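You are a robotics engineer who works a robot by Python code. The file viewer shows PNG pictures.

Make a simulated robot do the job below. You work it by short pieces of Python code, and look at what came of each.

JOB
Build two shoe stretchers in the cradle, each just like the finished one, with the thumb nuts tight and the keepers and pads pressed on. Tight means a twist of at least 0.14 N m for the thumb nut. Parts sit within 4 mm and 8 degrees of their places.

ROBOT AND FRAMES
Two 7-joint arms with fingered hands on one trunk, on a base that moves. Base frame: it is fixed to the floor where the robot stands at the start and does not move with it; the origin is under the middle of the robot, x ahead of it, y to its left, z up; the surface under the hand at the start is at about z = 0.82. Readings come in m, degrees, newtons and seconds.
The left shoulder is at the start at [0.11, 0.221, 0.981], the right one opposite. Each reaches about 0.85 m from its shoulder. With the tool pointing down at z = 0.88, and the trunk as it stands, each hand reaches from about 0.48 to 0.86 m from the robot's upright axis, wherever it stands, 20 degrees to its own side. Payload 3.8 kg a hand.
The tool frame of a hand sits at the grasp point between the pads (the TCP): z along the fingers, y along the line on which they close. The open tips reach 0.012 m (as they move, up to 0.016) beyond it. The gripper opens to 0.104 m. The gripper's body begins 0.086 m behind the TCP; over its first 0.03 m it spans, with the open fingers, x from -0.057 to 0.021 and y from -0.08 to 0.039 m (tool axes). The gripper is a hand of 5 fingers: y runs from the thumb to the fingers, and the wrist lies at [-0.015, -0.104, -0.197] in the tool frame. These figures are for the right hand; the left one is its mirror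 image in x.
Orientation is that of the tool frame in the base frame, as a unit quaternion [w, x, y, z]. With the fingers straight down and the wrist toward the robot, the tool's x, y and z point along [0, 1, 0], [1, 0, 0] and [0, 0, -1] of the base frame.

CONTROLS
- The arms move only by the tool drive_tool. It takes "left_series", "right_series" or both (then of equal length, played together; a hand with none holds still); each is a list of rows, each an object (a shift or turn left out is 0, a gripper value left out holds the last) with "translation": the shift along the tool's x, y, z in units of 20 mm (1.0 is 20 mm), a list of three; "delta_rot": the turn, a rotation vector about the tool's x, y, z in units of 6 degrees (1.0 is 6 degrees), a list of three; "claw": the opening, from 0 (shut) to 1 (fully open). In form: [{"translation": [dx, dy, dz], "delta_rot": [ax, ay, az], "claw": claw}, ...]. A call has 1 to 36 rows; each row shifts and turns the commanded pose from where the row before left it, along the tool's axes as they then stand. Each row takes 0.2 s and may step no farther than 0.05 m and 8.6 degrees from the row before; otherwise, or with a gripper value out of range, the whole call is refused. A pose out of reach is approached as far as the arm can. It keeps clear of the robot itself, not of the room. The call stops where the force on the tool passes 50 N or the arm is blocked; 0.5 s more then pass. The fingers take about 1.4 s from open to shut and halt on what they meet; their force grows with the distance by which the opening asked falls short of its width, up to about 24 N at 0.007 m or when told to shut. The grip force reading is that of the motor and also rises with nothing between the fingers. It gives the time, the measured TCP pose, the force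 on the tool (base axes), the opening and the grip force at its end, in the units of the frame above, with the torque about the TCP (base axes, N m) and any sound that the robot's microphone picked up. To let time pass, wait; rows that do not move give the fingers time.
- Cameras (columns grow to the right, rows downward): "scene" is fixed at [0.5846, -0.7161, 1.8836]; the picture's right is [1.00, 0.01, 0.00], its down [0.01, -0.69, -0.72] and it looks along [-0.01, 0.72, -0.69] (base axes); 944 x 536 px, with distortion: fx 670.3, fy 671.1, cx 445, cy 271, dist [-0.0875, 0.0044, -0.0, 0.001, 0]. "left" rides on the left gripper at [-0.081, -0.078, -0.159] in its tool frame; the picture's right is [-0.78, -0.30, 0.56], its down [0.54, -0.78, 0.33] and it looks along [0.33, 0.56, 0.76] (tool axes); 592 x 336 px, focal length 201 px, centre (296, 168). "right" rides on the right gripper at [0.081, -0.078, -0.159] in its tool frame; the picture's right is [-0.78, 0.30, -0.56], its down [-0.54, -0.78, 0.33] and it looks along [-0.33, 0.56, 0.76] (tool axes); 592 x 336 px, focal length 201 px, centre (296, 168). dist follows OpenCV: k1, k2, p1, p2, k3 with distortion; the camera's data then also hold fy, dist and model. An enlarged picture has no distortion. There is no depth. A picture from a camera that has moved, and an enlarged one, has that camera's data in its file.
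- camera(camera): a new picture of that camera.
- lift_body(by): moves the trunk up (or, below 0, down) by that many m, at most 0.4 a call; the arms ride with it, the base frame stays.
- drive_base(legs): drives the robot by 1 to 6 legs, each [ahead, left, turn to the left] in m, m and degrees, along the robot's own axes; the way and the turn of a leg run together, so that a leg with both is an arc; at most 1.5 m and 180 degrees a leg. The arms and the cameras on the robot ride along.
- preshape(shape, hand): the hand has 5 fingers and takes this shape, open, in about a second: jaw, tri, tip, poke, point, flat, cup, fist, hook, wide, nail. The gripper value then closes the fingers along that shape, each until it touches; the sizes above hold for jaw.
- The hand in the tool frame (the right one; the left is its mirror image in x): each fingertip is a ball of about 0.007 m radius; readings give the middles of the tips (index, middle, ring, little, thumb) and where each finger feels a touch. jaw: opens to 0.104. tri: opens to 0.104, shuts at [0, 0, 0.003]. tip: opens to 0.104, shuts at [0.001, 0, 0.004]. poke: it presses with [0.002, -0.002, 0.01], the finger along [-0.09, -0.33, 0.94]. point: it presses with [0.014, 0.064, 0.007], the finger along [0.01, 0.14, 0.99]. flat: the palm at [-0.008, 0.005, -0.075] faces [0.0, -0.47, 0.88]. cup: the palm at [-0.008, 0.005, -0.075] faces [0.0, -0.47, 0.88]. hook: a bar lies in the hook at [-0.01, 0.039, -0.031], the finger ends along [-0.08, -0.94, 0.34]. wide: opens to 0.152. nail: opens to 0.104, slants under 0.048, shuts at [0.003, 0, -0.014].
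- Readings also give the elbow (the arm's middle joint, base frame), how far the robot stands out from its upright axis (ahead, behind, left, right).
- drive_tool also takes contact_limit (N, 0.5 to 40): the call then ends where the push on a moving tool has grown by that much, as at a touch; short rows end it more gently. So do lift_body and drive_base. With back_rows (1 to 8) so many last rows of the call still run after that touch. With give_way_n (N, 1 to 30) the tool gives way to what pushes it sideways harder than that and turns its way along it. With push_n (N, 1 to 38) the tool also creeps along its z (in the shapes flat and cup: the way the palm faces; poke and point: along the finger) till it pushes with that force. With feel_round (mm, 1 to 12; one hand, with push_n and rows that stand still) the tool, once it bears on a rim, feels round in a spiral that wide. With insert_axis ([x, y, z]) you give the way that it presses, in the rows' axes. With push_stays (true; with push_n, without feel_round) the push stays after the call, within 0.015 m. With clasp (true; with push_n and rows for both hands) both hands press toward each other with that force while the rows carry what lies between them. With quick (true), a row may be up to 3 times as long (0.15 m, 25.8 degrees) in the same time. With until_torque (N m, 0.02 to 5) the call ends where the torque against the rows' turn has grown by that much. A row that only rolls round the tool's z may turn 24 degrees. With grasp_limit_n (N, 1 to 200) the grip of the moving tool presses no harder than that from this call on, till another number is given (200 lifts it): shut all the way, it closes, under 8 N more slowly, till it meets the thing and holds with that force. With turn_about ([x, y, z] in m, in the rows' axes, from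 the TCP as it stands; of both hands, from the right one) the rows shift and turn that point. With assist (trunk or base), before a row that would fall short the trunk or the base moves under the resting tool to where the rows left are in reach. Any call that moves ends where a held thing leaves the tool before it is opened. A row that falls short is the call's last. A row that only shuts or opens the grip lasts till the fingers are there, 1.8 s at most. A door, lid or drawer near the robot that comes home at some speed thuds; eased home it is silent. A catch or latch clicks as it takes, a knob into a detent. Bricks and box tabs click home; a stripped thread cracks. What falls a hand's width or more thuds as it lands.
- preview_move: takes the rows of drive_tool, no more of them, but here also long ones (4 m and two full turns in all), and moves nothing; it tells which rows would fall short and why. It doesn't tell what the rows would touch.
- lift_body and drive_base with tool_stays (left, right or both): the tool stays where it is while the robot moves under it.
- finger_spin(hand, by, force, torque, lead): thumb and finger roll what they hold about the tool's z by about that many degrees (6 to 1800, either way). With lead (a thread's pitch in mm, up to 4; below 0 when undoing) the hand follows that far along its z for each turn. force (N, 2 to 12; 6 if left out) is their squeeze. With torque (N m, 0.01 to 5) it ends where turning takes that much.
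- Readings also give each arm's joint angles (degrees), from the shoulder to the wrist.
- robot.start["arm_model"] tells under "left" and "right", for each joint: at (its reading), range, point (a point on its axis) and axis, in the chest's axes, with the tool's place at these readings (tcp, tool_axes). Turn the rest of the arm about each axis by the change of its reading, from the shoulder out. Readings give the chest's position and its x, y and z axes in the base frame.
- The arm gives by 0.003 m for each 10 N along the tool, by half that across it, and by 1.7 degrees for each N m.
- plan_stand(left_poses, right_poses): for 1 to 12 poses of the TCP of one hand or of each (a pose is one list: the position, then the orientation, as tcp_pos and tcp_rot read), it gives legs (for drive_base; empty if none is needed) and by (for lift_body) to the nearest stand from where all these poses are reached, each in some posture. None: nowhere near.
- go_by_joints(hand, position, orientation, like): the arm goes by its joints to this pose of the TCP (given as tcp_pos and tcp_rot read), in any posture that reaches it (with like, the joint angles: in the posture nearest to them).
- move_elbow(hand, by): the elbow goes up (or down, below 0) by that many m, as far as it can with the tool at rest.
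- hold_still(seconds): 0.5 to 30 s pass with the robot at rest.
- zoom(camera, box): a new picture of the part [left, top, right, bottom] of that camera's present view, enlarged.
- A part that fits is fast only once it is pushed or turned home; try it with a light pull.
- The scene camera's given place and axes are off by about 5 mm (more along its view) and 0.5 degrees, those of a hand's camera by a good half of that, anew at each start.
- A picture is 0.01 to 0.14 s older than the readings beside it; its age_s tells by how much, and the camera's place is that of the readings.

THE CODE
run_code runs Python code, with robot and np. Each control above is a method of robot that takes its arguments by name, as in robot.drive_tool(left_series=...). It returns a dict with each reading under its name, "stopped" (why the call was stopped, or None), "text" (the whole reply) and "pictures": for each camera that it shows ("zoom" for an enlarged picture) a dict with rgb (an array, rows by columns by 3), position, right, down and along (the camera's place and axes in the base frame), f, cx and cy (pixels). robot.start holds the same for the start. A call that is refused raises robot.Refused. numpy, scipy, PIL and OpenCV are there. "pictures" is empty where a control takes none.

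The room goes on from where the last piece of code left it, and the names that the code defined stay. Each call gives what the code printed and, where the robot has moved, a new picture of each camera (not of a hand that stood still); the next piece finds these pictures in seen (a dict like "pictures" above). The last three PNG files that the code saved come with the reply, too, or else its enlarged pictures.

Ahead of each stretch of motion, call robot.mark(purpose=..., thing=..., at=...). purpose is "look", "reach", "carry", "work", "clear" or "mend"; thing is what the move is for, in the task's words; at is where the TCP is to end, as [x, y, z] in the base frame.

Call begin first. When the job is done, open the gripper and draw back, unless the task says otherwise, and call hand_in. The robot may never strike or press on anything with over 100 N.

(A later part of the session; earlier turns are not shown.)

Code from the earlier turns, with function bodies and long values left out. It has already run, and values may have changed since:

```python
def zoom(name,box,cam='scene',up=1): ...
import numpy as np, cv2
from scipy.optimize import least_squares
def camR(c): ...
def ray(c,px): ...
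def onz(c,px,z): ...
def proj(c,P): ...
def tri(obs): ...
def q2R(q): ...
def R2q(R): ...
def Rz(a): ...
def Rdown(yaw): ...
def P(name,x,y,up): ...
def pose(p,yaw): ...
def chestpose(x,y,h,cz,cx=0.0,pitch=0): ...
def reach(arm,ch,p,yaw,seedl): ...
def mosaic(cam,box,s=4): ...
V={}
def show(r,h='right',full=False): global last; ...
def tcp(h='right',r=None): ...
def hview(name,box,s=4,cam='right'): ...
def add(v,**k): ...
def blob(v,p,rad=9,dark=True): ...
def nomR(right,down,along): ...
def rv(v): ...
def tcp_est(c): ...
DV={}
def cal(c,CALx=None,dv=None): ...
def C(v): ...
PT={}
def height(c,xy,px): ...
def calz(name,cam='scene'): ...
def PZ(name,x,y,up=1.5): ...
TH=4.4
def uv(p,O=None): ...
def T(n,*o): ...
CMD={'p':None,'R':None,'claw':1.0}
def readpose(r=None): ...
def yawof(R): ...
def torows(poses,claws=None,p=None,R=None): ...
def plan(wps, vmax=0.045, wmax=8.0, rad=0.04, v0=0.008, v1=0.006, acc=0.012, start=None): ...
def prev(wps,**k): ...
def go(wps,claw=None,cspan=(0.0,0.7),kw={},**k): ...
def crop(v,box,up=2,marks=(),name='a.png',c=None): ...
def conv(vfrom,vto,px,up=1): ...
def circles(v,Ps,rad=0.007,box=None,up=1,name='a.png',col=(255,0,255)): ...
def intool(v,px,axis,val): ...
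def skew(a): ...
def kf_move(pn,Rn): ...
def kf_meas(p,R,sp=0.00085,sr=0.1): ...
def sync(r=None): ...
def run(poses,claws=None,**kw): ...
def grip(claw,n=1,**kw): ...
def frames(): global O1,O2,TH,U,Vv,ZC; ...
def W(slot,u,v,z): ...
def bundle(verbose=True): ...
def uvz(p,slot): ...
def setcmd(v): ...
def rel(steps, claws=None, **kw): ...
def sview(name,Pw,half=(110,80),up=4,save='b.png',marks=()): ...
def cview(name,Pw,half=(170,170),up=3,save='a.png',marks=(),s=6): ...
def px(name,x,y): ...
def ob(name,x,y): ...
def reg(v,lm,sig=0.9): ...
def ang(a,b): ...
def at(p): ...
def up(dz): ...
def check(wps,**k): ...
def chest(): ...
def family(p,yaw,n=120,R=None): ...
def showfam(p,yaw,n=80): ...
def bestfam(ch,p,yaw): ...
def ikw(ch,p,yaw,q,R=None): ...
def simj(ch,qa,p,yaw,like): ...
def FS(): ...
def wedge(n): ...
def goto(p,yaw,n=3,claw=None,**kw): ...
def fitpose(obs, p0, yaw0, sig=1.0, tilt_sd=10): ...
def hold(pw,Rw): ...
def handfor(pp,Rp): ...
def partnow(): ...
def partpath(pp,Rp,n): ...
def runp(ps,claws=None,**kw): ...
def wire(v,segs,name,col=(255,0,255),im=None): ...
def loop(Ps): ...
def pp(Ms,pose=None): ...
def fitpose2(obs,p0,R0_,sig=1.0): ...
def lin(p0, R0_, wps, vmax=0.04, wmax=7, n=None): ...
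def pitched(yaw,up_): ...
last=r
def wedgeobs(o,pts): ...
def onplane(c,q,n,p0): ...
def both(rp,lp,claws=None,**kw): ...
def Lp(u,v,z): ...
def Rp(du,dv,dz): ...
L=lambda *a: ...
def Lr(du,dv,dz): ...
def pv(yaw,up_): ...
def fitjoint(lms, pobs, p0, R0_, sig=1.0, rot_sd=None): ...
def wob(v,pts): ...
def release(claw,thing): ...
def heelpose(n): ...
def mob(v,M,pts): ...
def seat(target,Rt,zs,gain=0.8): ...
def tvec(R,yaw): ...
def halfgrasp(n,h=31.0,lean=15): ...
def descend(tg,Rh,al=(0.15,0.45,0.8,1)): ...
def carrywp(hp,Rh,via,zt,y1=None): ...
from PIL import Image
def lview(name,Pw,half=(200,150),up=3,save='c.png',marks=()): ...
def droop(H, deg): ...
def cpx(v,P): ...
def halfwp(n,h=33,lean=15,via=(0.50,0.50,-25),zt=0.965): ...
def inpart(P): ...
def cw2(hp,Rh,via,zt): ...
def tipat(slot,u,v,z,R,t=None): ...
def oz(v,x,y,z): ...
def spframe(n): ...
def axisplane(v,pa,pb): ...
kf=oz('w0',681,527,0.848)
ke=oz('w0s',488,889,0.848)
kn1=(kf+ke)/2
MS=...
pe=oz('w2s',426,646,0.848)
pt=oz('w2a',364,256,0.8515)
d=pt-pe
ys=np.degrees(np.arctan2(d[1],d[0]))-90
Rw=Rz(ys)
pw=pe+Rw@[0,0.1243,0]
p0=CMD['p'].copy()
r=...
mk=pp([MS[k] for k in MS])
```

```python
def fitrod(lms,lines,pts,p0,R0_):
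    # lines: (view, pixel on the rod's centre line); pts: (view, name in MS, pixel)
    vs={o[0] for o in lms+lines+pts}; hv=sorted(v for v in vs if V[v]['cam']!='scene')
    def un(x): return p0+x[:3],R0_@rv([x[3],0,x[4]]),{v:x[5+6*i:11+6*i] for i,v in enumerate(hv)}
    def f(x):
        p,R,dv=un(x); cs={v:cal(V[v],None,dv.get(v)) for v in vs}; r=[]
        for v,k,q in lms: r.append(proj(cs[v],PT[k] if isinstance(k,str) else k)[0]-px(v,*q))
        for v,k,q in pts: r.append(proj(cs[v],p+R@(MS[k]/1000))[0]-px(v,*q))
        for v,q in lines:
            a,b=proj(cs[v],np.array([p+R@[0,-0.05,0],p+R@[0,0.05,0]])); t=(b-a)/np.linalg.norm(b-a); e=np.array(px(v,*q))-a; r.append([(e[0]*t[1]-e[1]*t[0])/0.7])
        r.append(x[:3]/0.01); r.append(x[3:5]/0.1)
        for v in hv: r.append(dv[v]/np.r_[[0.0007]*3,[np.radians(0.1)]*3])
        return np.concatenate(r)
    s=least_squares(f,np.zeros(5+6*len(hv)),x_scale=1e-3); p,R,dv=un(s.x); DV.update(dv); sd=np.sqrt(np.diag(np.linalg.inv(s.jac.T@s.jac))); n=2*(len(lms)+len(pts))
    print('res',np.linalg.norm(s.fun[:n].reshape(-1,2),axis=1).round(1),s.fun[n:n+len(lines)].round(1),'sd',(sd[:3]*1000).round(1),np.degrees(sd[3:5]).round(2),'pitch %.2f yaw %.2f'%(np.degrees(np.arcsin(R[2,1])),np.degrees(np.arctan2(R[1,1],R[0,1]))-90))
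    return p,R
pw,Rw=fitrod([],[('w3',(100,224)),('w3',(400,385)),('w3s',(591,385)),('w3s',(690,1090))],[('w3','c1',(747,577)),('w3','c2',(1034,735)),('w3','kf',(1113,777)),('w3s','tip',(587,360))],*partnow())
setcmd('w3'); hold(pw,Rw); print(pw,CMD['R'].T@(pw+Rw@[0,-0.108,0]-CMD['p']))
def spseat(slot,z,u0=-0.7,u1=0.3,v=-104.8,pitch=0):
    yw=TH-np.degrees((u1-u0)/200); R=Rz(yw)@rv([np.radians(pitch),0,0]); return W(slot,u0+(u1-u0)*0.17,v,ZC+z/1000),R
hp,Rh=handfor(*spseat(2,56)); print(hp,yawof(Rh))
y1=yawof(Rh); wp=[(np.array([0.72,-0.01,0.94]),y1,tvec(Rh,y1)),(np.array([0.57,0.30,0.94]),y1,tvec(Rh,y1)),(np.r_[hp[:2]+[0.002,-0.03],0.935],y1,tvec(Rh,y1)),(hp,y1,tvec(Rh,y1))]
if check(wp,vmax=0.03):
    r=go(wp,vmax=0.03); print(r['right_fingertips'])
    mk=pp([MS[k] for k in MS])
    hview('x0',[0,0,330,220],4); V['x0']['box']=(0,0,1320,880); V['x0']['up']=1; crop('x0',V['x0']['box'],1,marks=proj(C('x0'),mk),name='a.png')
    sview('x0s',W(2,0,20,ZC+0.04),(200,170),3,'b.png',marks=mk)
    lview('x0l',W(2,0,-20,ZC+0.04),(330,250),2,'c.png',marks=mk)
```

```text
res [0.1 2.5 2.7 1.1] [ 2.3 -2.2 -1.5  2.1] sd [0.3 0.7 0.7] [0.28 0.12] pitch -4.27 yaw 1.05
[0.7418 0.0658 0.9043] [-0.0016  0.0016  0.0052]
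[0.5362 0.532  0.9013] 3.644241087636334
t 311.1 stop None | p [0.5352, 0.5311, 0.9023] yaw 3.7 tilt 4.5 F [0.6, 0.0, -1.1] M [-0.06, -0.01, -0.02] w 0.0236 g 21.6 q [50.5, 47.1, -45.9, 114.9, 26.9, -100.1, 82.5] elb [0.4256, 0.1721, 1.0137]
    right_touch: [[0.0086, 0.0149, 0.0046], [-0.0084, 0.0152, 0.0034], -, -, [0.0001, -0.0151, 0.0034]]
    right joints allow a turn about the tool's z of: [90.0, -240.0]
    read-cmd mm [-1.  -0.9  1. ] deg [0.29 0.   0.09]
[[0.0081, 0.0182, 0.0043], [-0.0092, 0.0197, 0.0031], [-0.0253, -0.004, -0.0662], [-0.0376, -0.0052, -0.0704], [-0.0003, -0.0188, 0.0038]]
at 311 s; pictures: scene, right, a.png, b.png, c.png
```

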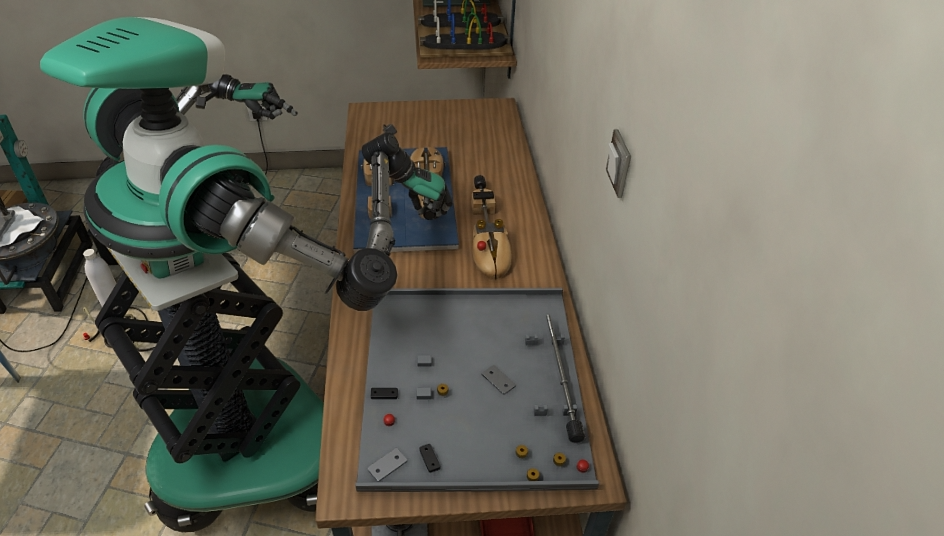

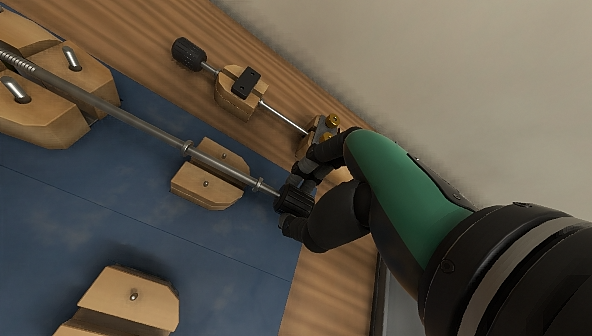

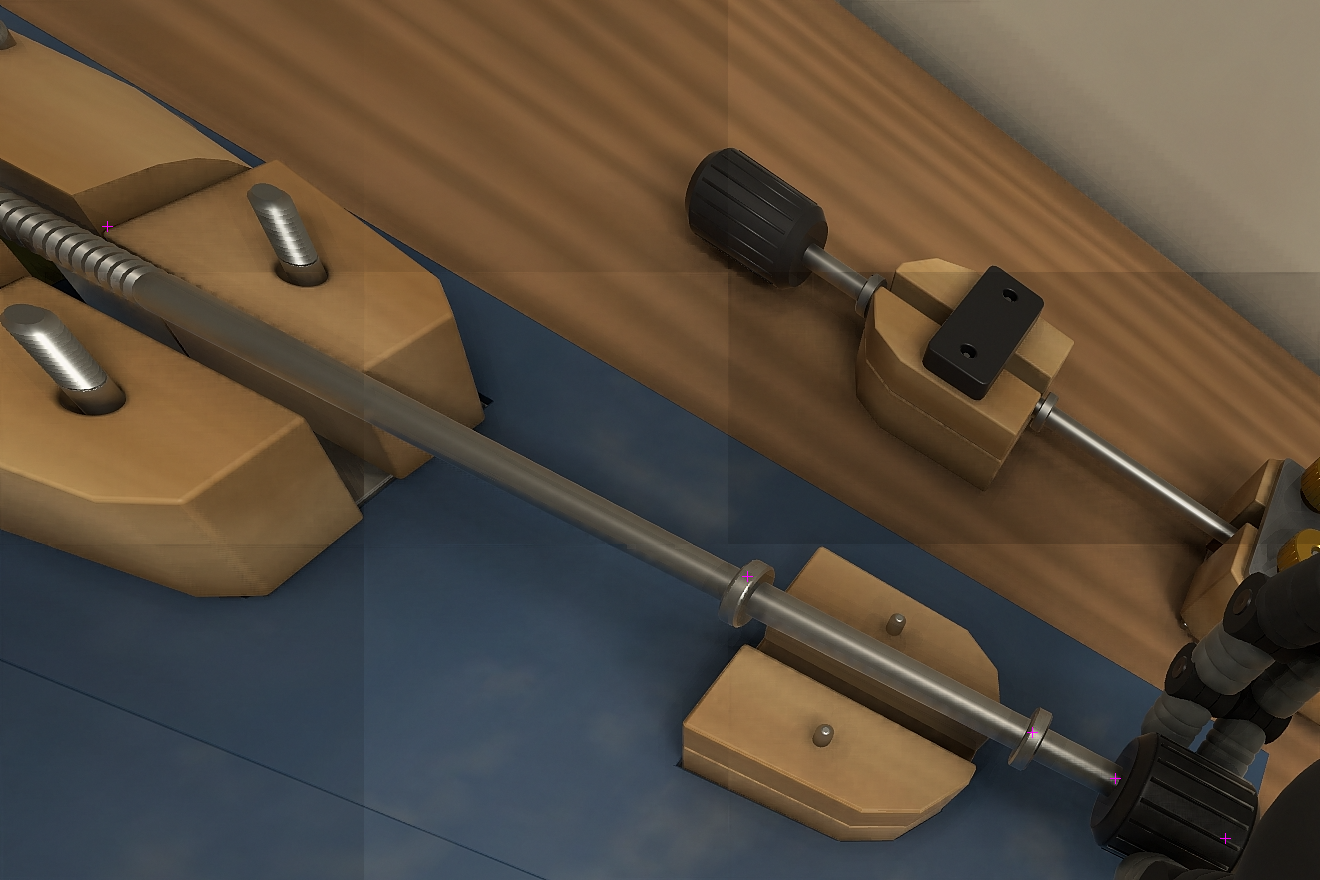

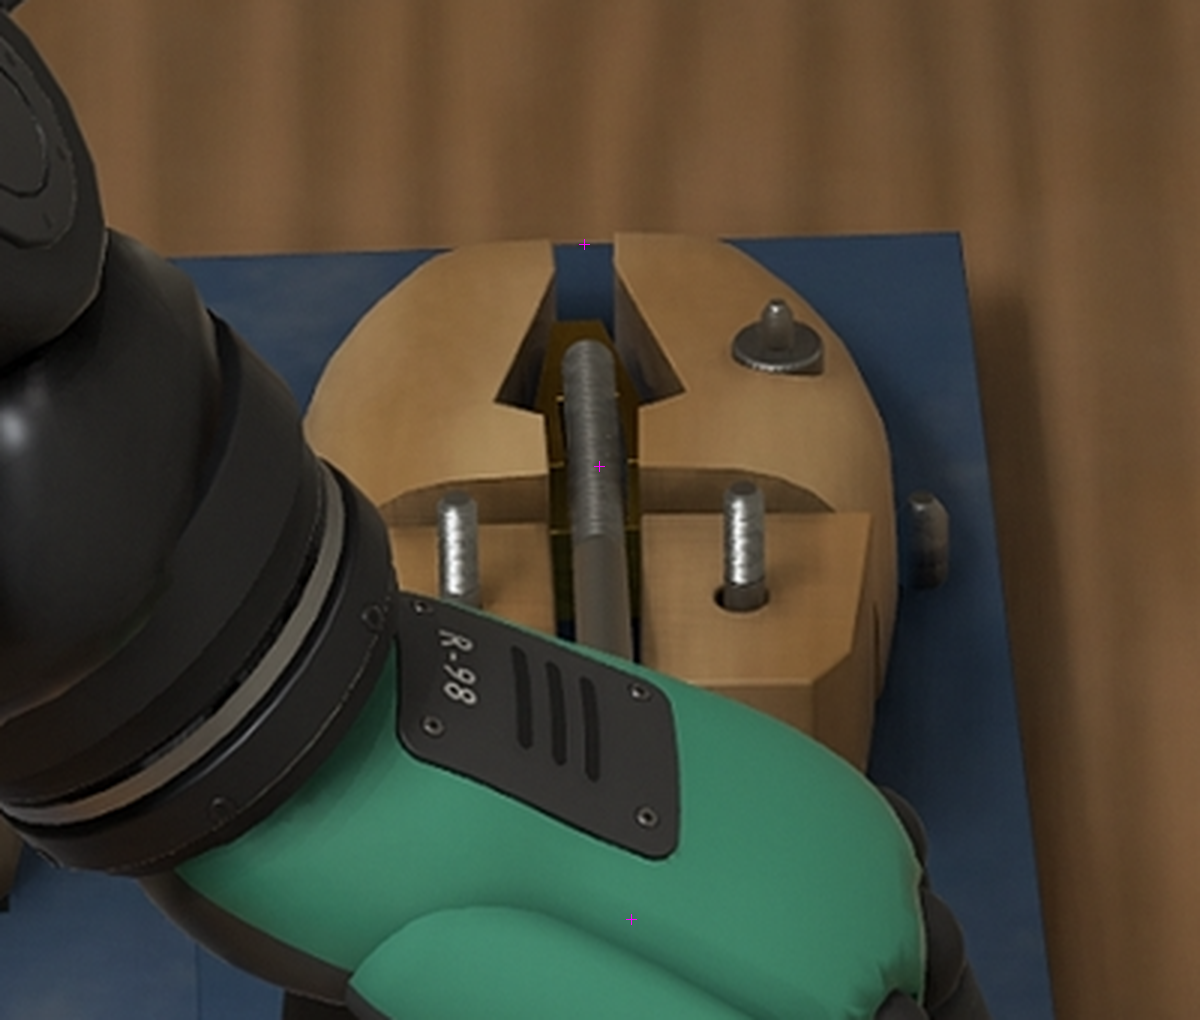

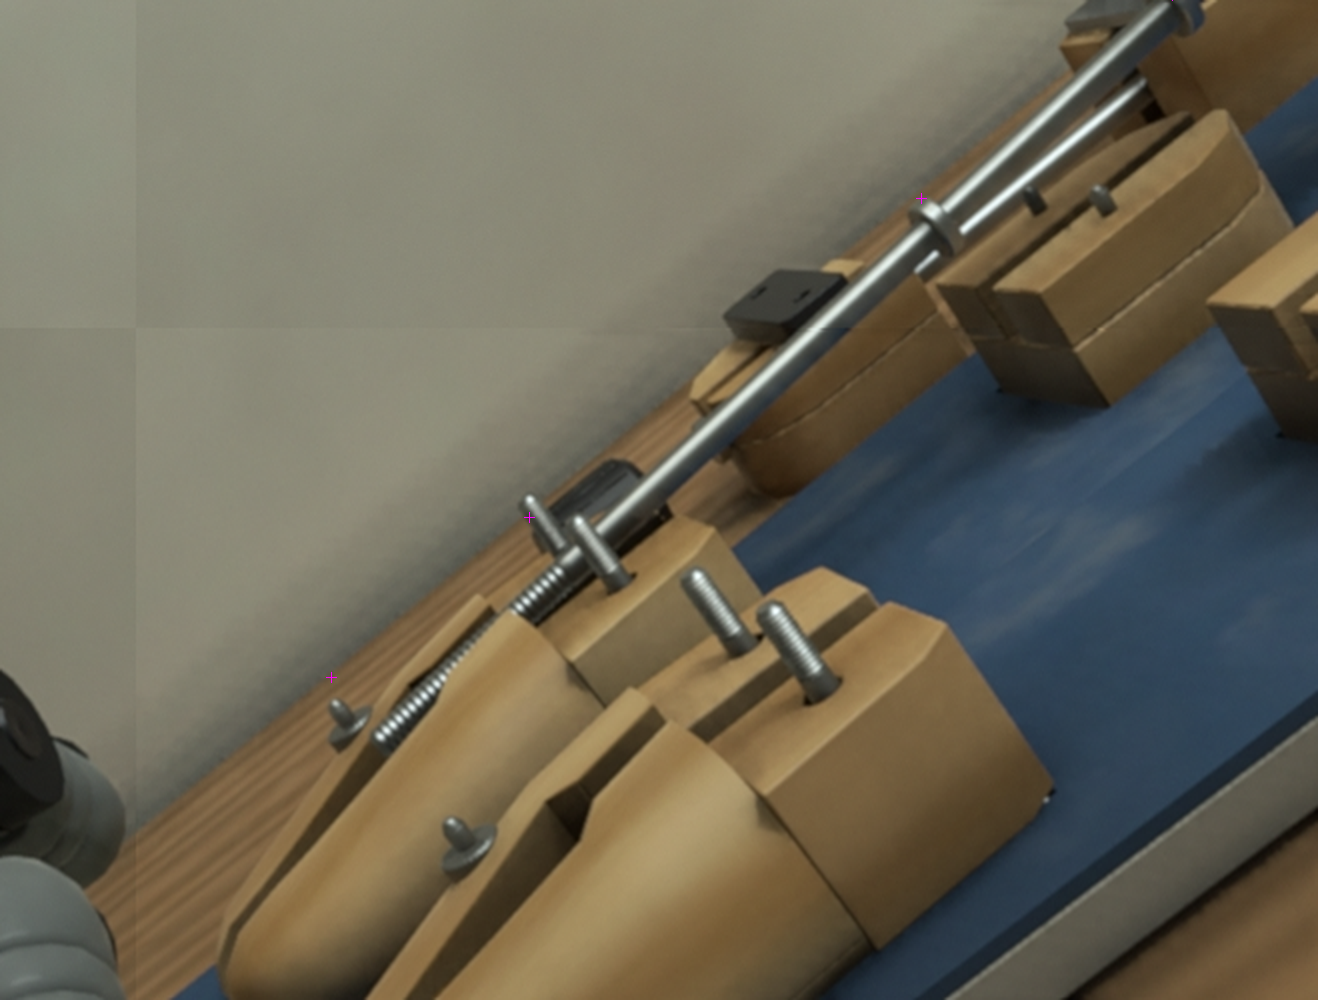

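```python
for s,(a,b) in{1:((-17.7,-132.9),(16.2,-133.1)),2:((-17.8,-132.6),(16.1,-133.1))}.items():
    PT[f'hp{s}W']=W(s,*a,ZC+0.0383); PT[f'hp{s}E']=W(s,*b,ZC+0.0383)
PT['t1W']=oz('v1c',260,392,0.897); PT['t1E']=oz('v1c',454,386,0.897); print(uvz(PT['t1W'],1),uvz(PT['t1E'],1))
lms=[('x0','t2W',(26,319)),('x0','t2E',(264,192)),('x0','hp2W',(825,731)),('x0','hp2E',(899,619)),('x0l','t2W',(578,519)),('x0l','t2E',(528,498)),('x0l','hp2W',(1097,187)),('x0l','t1W',(767,606))]
pw,Rw=fitrod(lms,[('x0',(150,291)),('x0',(500,470)),('x0s',(590,380)),('x0s',(605,640)),('x0l',(700,450)),('x0l',(1100,78))],[('x0','c1',(748,594)),('x0','c2',(1030,739)),('x0s','tip',(588,357)),('x0l','tip',(381,742)),('x0l','c1',(936,226))],*partnow())
for k in('ke','c2','c1','th','tip'): print(k,uvz(pw+Rw@MS[k]/1000,2))
```

```text
[-21.7   0.4  57.1] [20.6  0.2 57.1]
res [2.  4.  2.  2.1 1.8 1.7 1.9 1.8 1.6 2.1 0.5 1.3 1.6] [-0.2  1.1 -0.2 -0.   0.6 -0.2] sd [0.2 0.2 0.3] [0.14 0.11] pitch -4.11 yaw 3.52
ke [  -4.1 -229.2   59.1]
c2 [  -3.4 -173.3   55.1]
c1 [  -2.5 -105.2   50.2]
th [-1.1  6.2 42.2]
tip [-0.3 64.9 38. ]
at 311 s; pictures: none, as the robot has not moved
```

```python
setcmd('x0'); hold(pw,Rw)
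r=runp(partpath(*spseat(2,38,u0=-0.8,u1=0.0,v=-104.6,pitch=-4.1),5),contact_limit=3)
def rodviews(n,slot):
    mk=pp([MS[k] for k in MS])
    hview(n,[0,0,330,220],4); V[n]['box']=(0,0,1320,880); V[n]['up']=1; crop(n,V[n]['box'],1,marks=proj(C(n),mk),name='a.png')
    sview(n+'s',W(slot,0,20,ZC+0.04),(200,170),3,'b.png',marks=mk)
    lview(n+'l',W(slot,0,-50,ZC+0.03),(330,250),2,'c.png',marks=mk)
rodviews('x1',2)
```

```text
t 312.4 stop None | p [0.5371, 0.5318, 0.8896] yaw 4.0 tilt 4.3 F [0.2, 0.0, -2.1] M [-0.07, -0.01, 0.0] w 0.0236 g 22.2 q [49.5, 47.2, -46.6, 114.0, 25.6, -98.0, 82.3] elb [0.4261, 0.1717, 1.0085]
    right_touch: [[0.008, 0.0149, 0.0042], [-0.0107, 0.0156, 0.0027], -, -, [-0.0009, -0.0161, 0.0029]]
    right joints allow a turn about the tool's z of: [90.0, -240.0]
    read-cmd mm [-0.3 -1.4  1.1] deg [-0.03 -0.54  0.19]
at 312 s; pictures: scene, right, a.png, b.png, c.png
```

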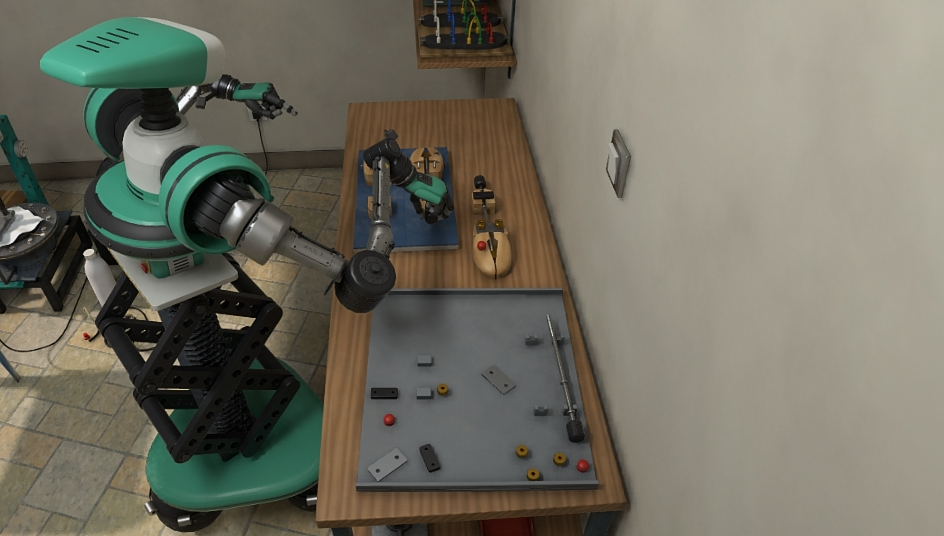

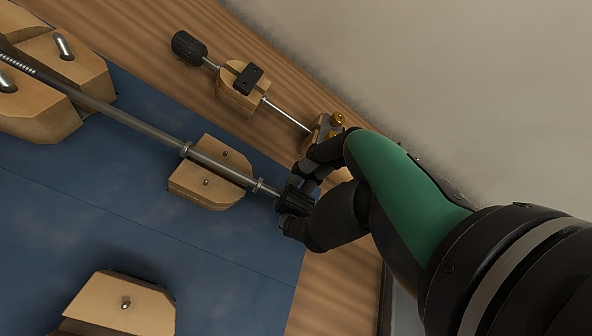

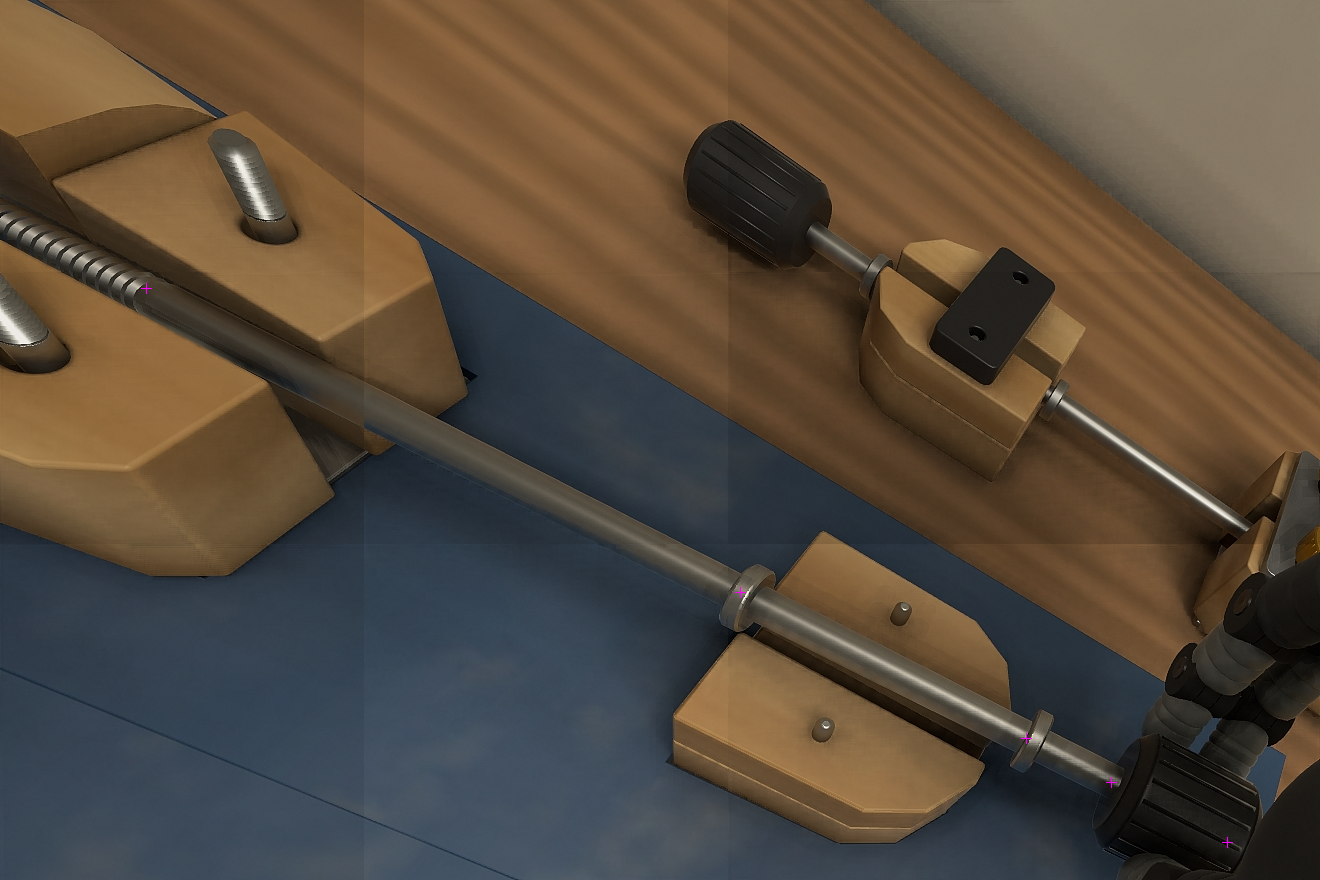

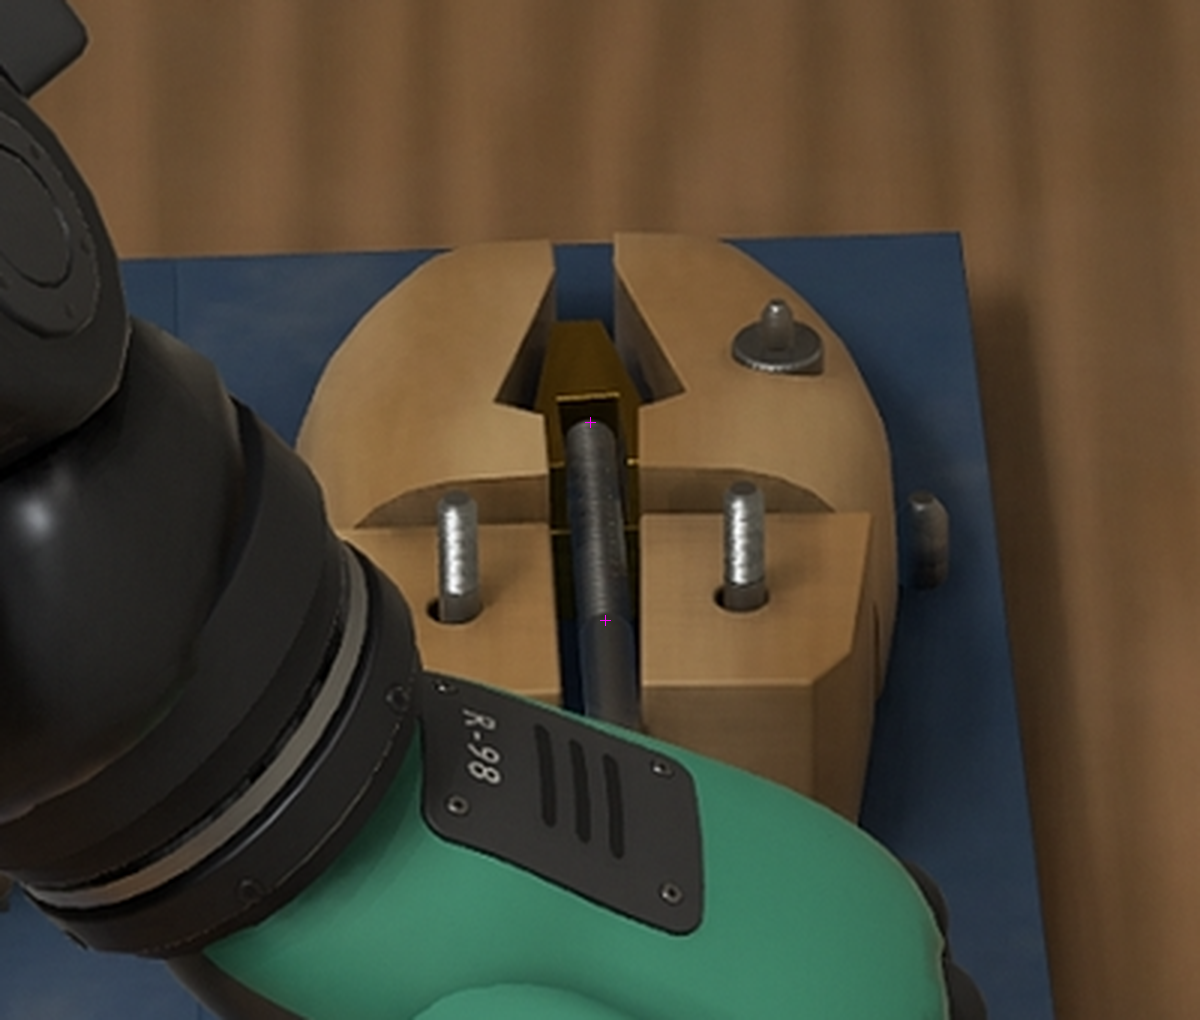

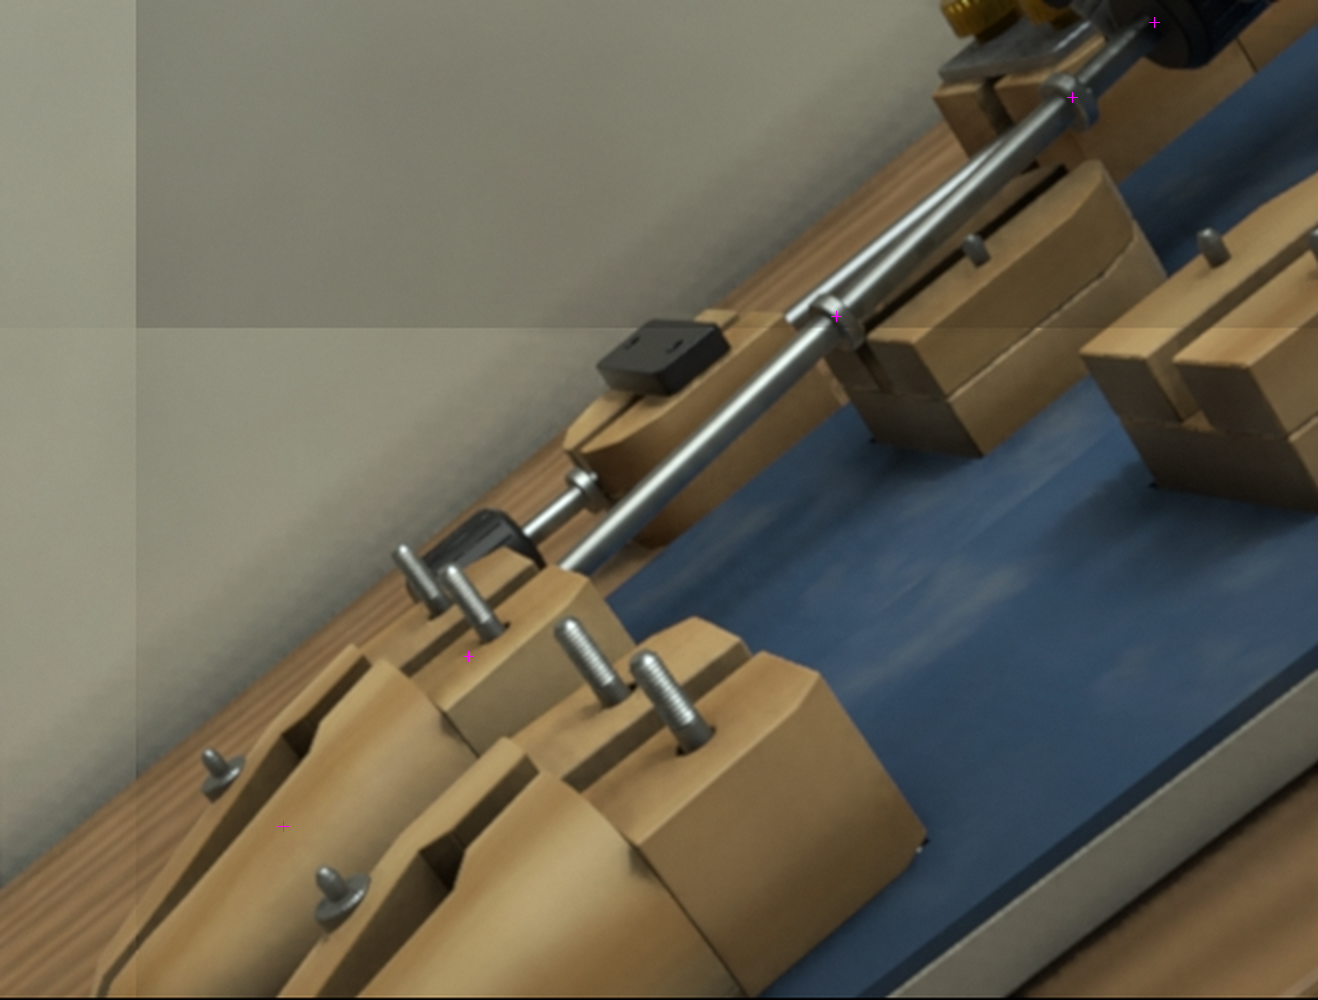

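```python
lms=[('x1','t2E',(226,139)),('x1','hp2W',(825,724)),('x1','hp2E',(904,607)),('x1l','t2W',(450,569)),('x1l','t2E',(401,547)),('x1l','hp2W',(971,237)),('x1l','t1W',(642,657))]
pw,Rw=fitrod(lms,[('x1',(160,303)),('x1',(500,474)),('x1s',(592,450)),('x1s',(612,700)),('x1l',(700,453))],[('x1','c1',(748,598)),('x1','c2',(1032,740)),('x1s','tip',(590,437)),('x1l','c1',(837,322)),('x1l','c2',(1070,102))],*partnow())
for k in('ke','c2','c1','th','tip'): print(k,uvz(pw+Rw@MS[k]/1000,2))
```

```text
res [3.  2.1 1.7 1.2 1.  2.3 1.8 1.3 1.7 1.  0.6 1. ] [-1.1  0.2  0.5  1.   0.5] sd [0.2 0.2 0.3] [0.17 0.11] pitch -4.53 yaw 4.25
ke [  -0.1 -229.5   47.4]
c2 [  -0.1 -173.7   43. ]
c1 [  -0.1 -105.6   37.6]
th [-0.1  5.8 28.7]
tip [-0.1 64.4 24.1]
at 312 s; pictures: none, as the robot has not moved
```

```python
setcmd('x1'); hold(pw,Rw)
ps=[handfor(*spseat(2,z,u0=-0.8,u1=-0.2,v=-104.3,pitch=pt)) for z,pt in[(36.5,-4.4),(33,-4),(29,-3.2),(25,-2.2),(21.5,-1.3),(19.5,-0.8)]]
r=runp(ps,contact_limit=3)
rodviews('x2',2)
```

```text
t 314.0 stop None | p [0.5382, 0.5333, 0.8641] yaw 4.1 tilt 8.0 F [0.3, -0.1, -1.4] M [-0.07, -0.03, -0.04] w 0.0237 g 21.8 q [44.9, 48.7, -46.0, 114.3, 24.0, -91.7, 85.4] elb [0.4207, 0.1605, 1.0042]
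    right_touch: [[0.008, 0.0156, 0.0047], [-0.0091, 0.0148, 0.0032], -, -, [-0.0013, -0.0151, 0.0028]]
    right joints allow a turn about the tool's z of: [90.0, -240.0]
    read-cmd mm [ 0.9 -0.1  0.6] deg [ 0.05 -0.01  0.45]
at 314 s; pictures: scene, right, a.png, b.png, c.png
```

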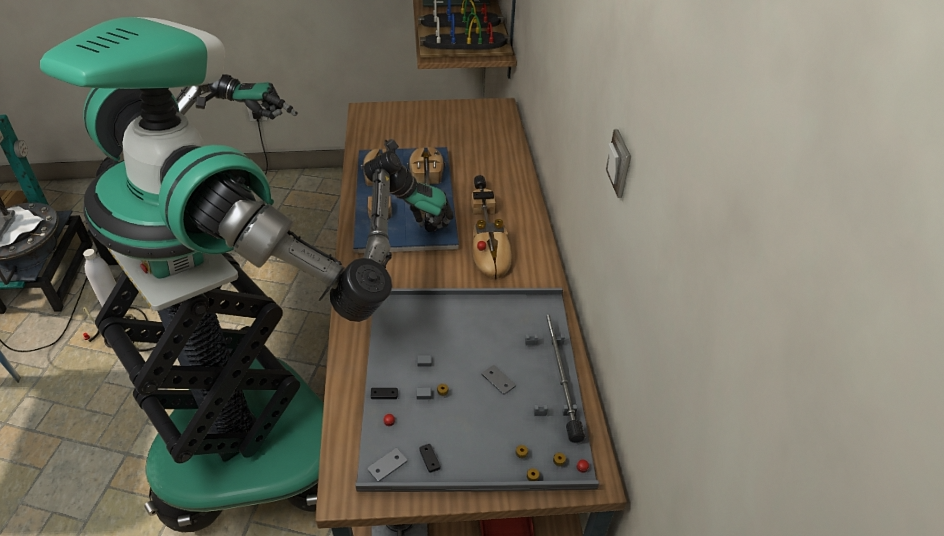

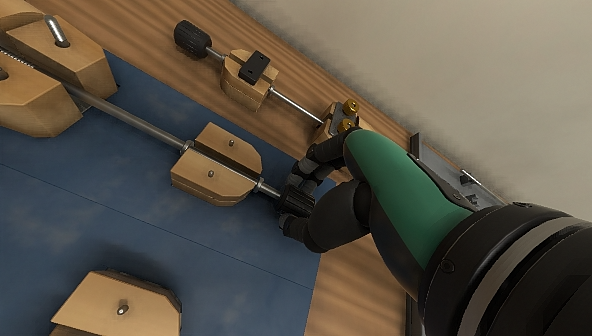

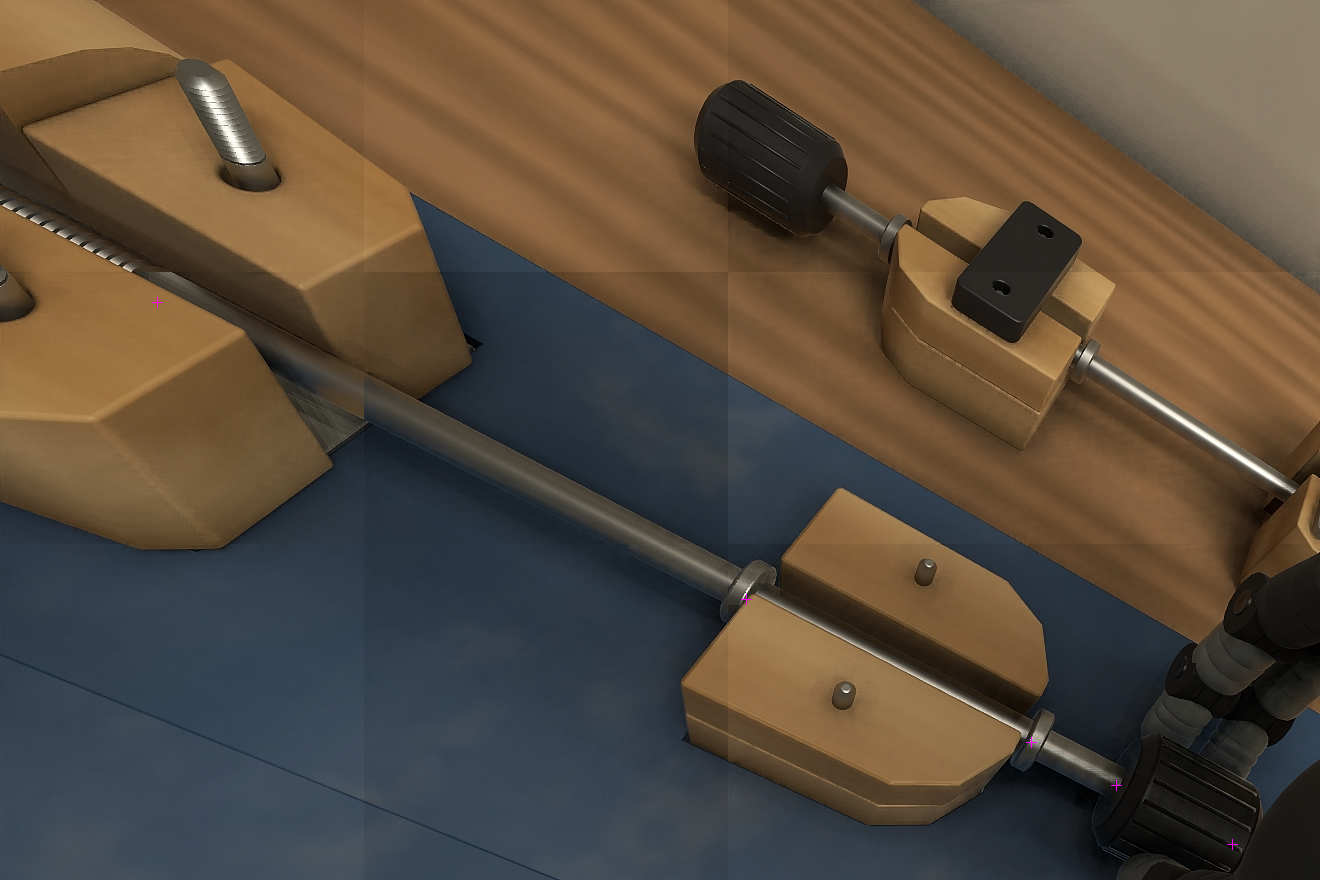

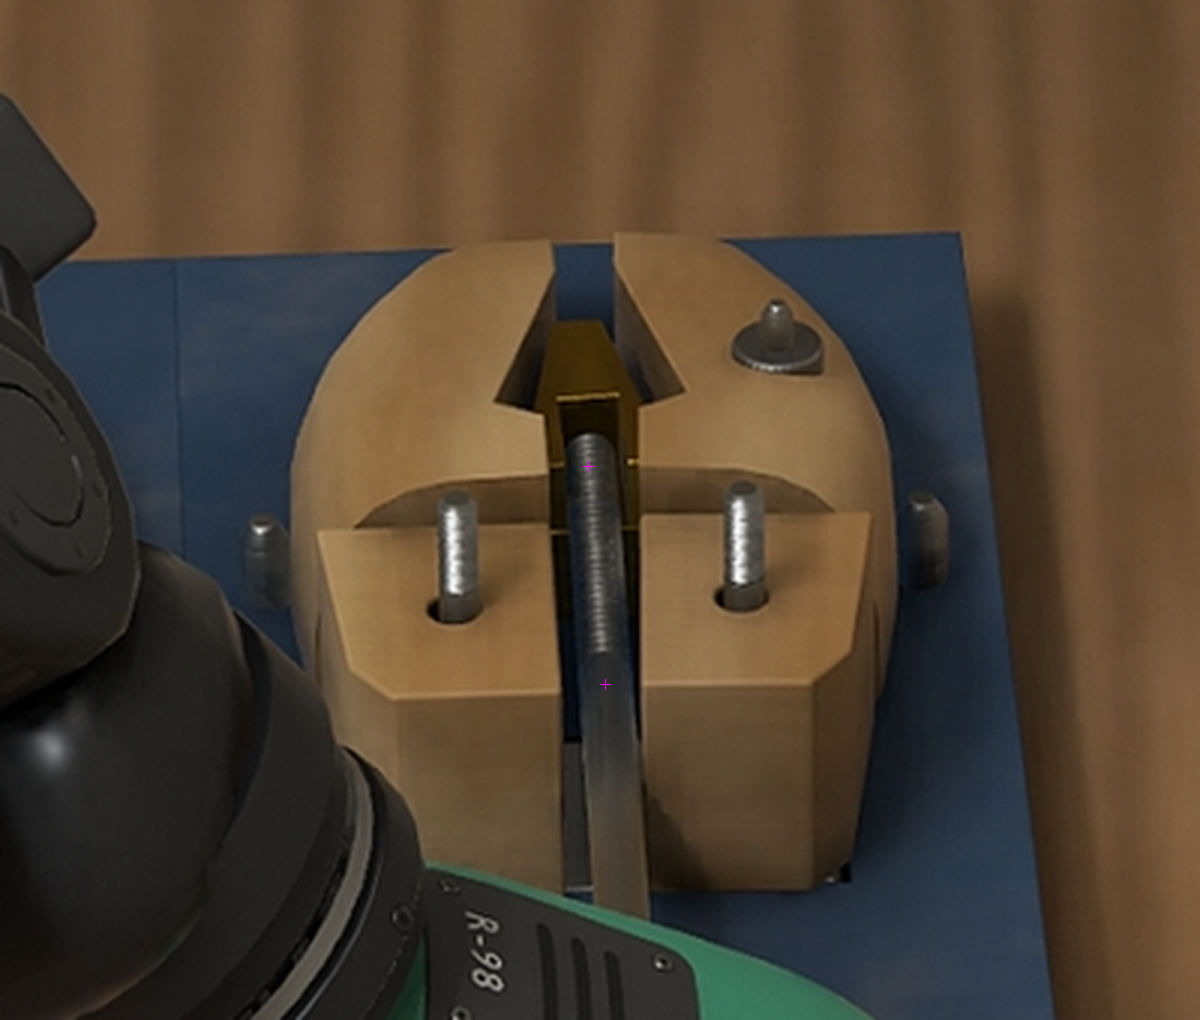

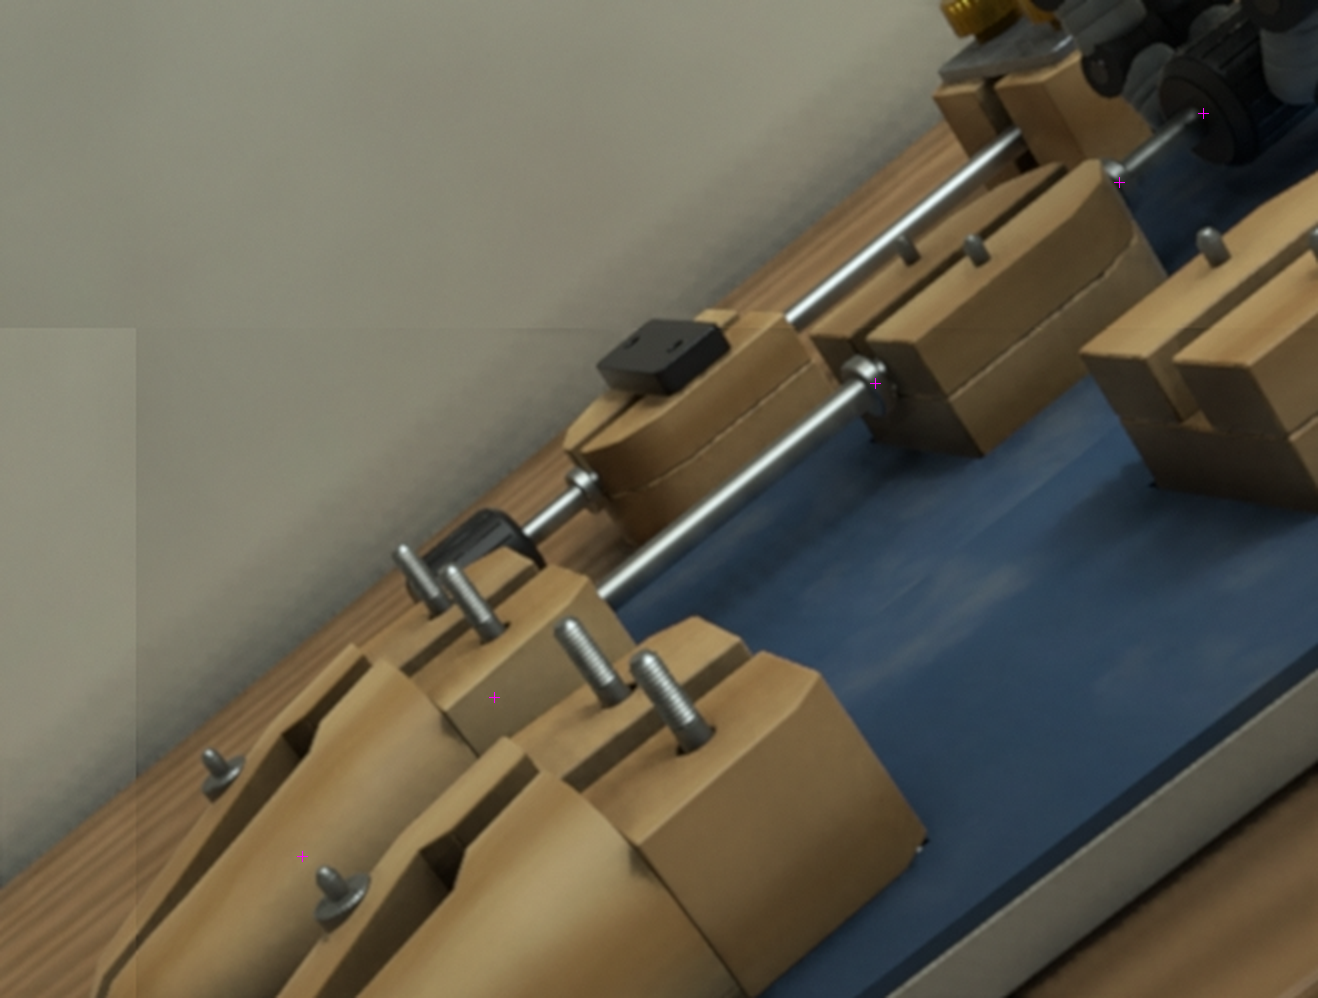

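```python
ok=release(0.38,'spindle')
rodviews('x3',2)
sview('y0s',np.array([0.81,0.0,0.8475]),(200,230),2.4,'a.png')
```

```text
t 315.5 stop None | p [0.5372, 0.5327, 0.8652] yaw 3.9 tilt 8.0 F [0.3, -0.2, 1.0] M [0.0, -0.01, -0.03] w 0.0397 g 0.0 q [44.6, 48.9, -45.9, 114.5, 24.0, -91.6, 85.5] elb [0.4198, 0.1592, 1.0074]
    left_mean force: [0.15, -0.11, -0.08]
    right_mean force: [0.16, -0.03, -0.76]
    right joints allow a turn about the tool's z of: [90.0, -240.0]
at 316 s; pictures: scene, right, b.png, c.png, a.png
```

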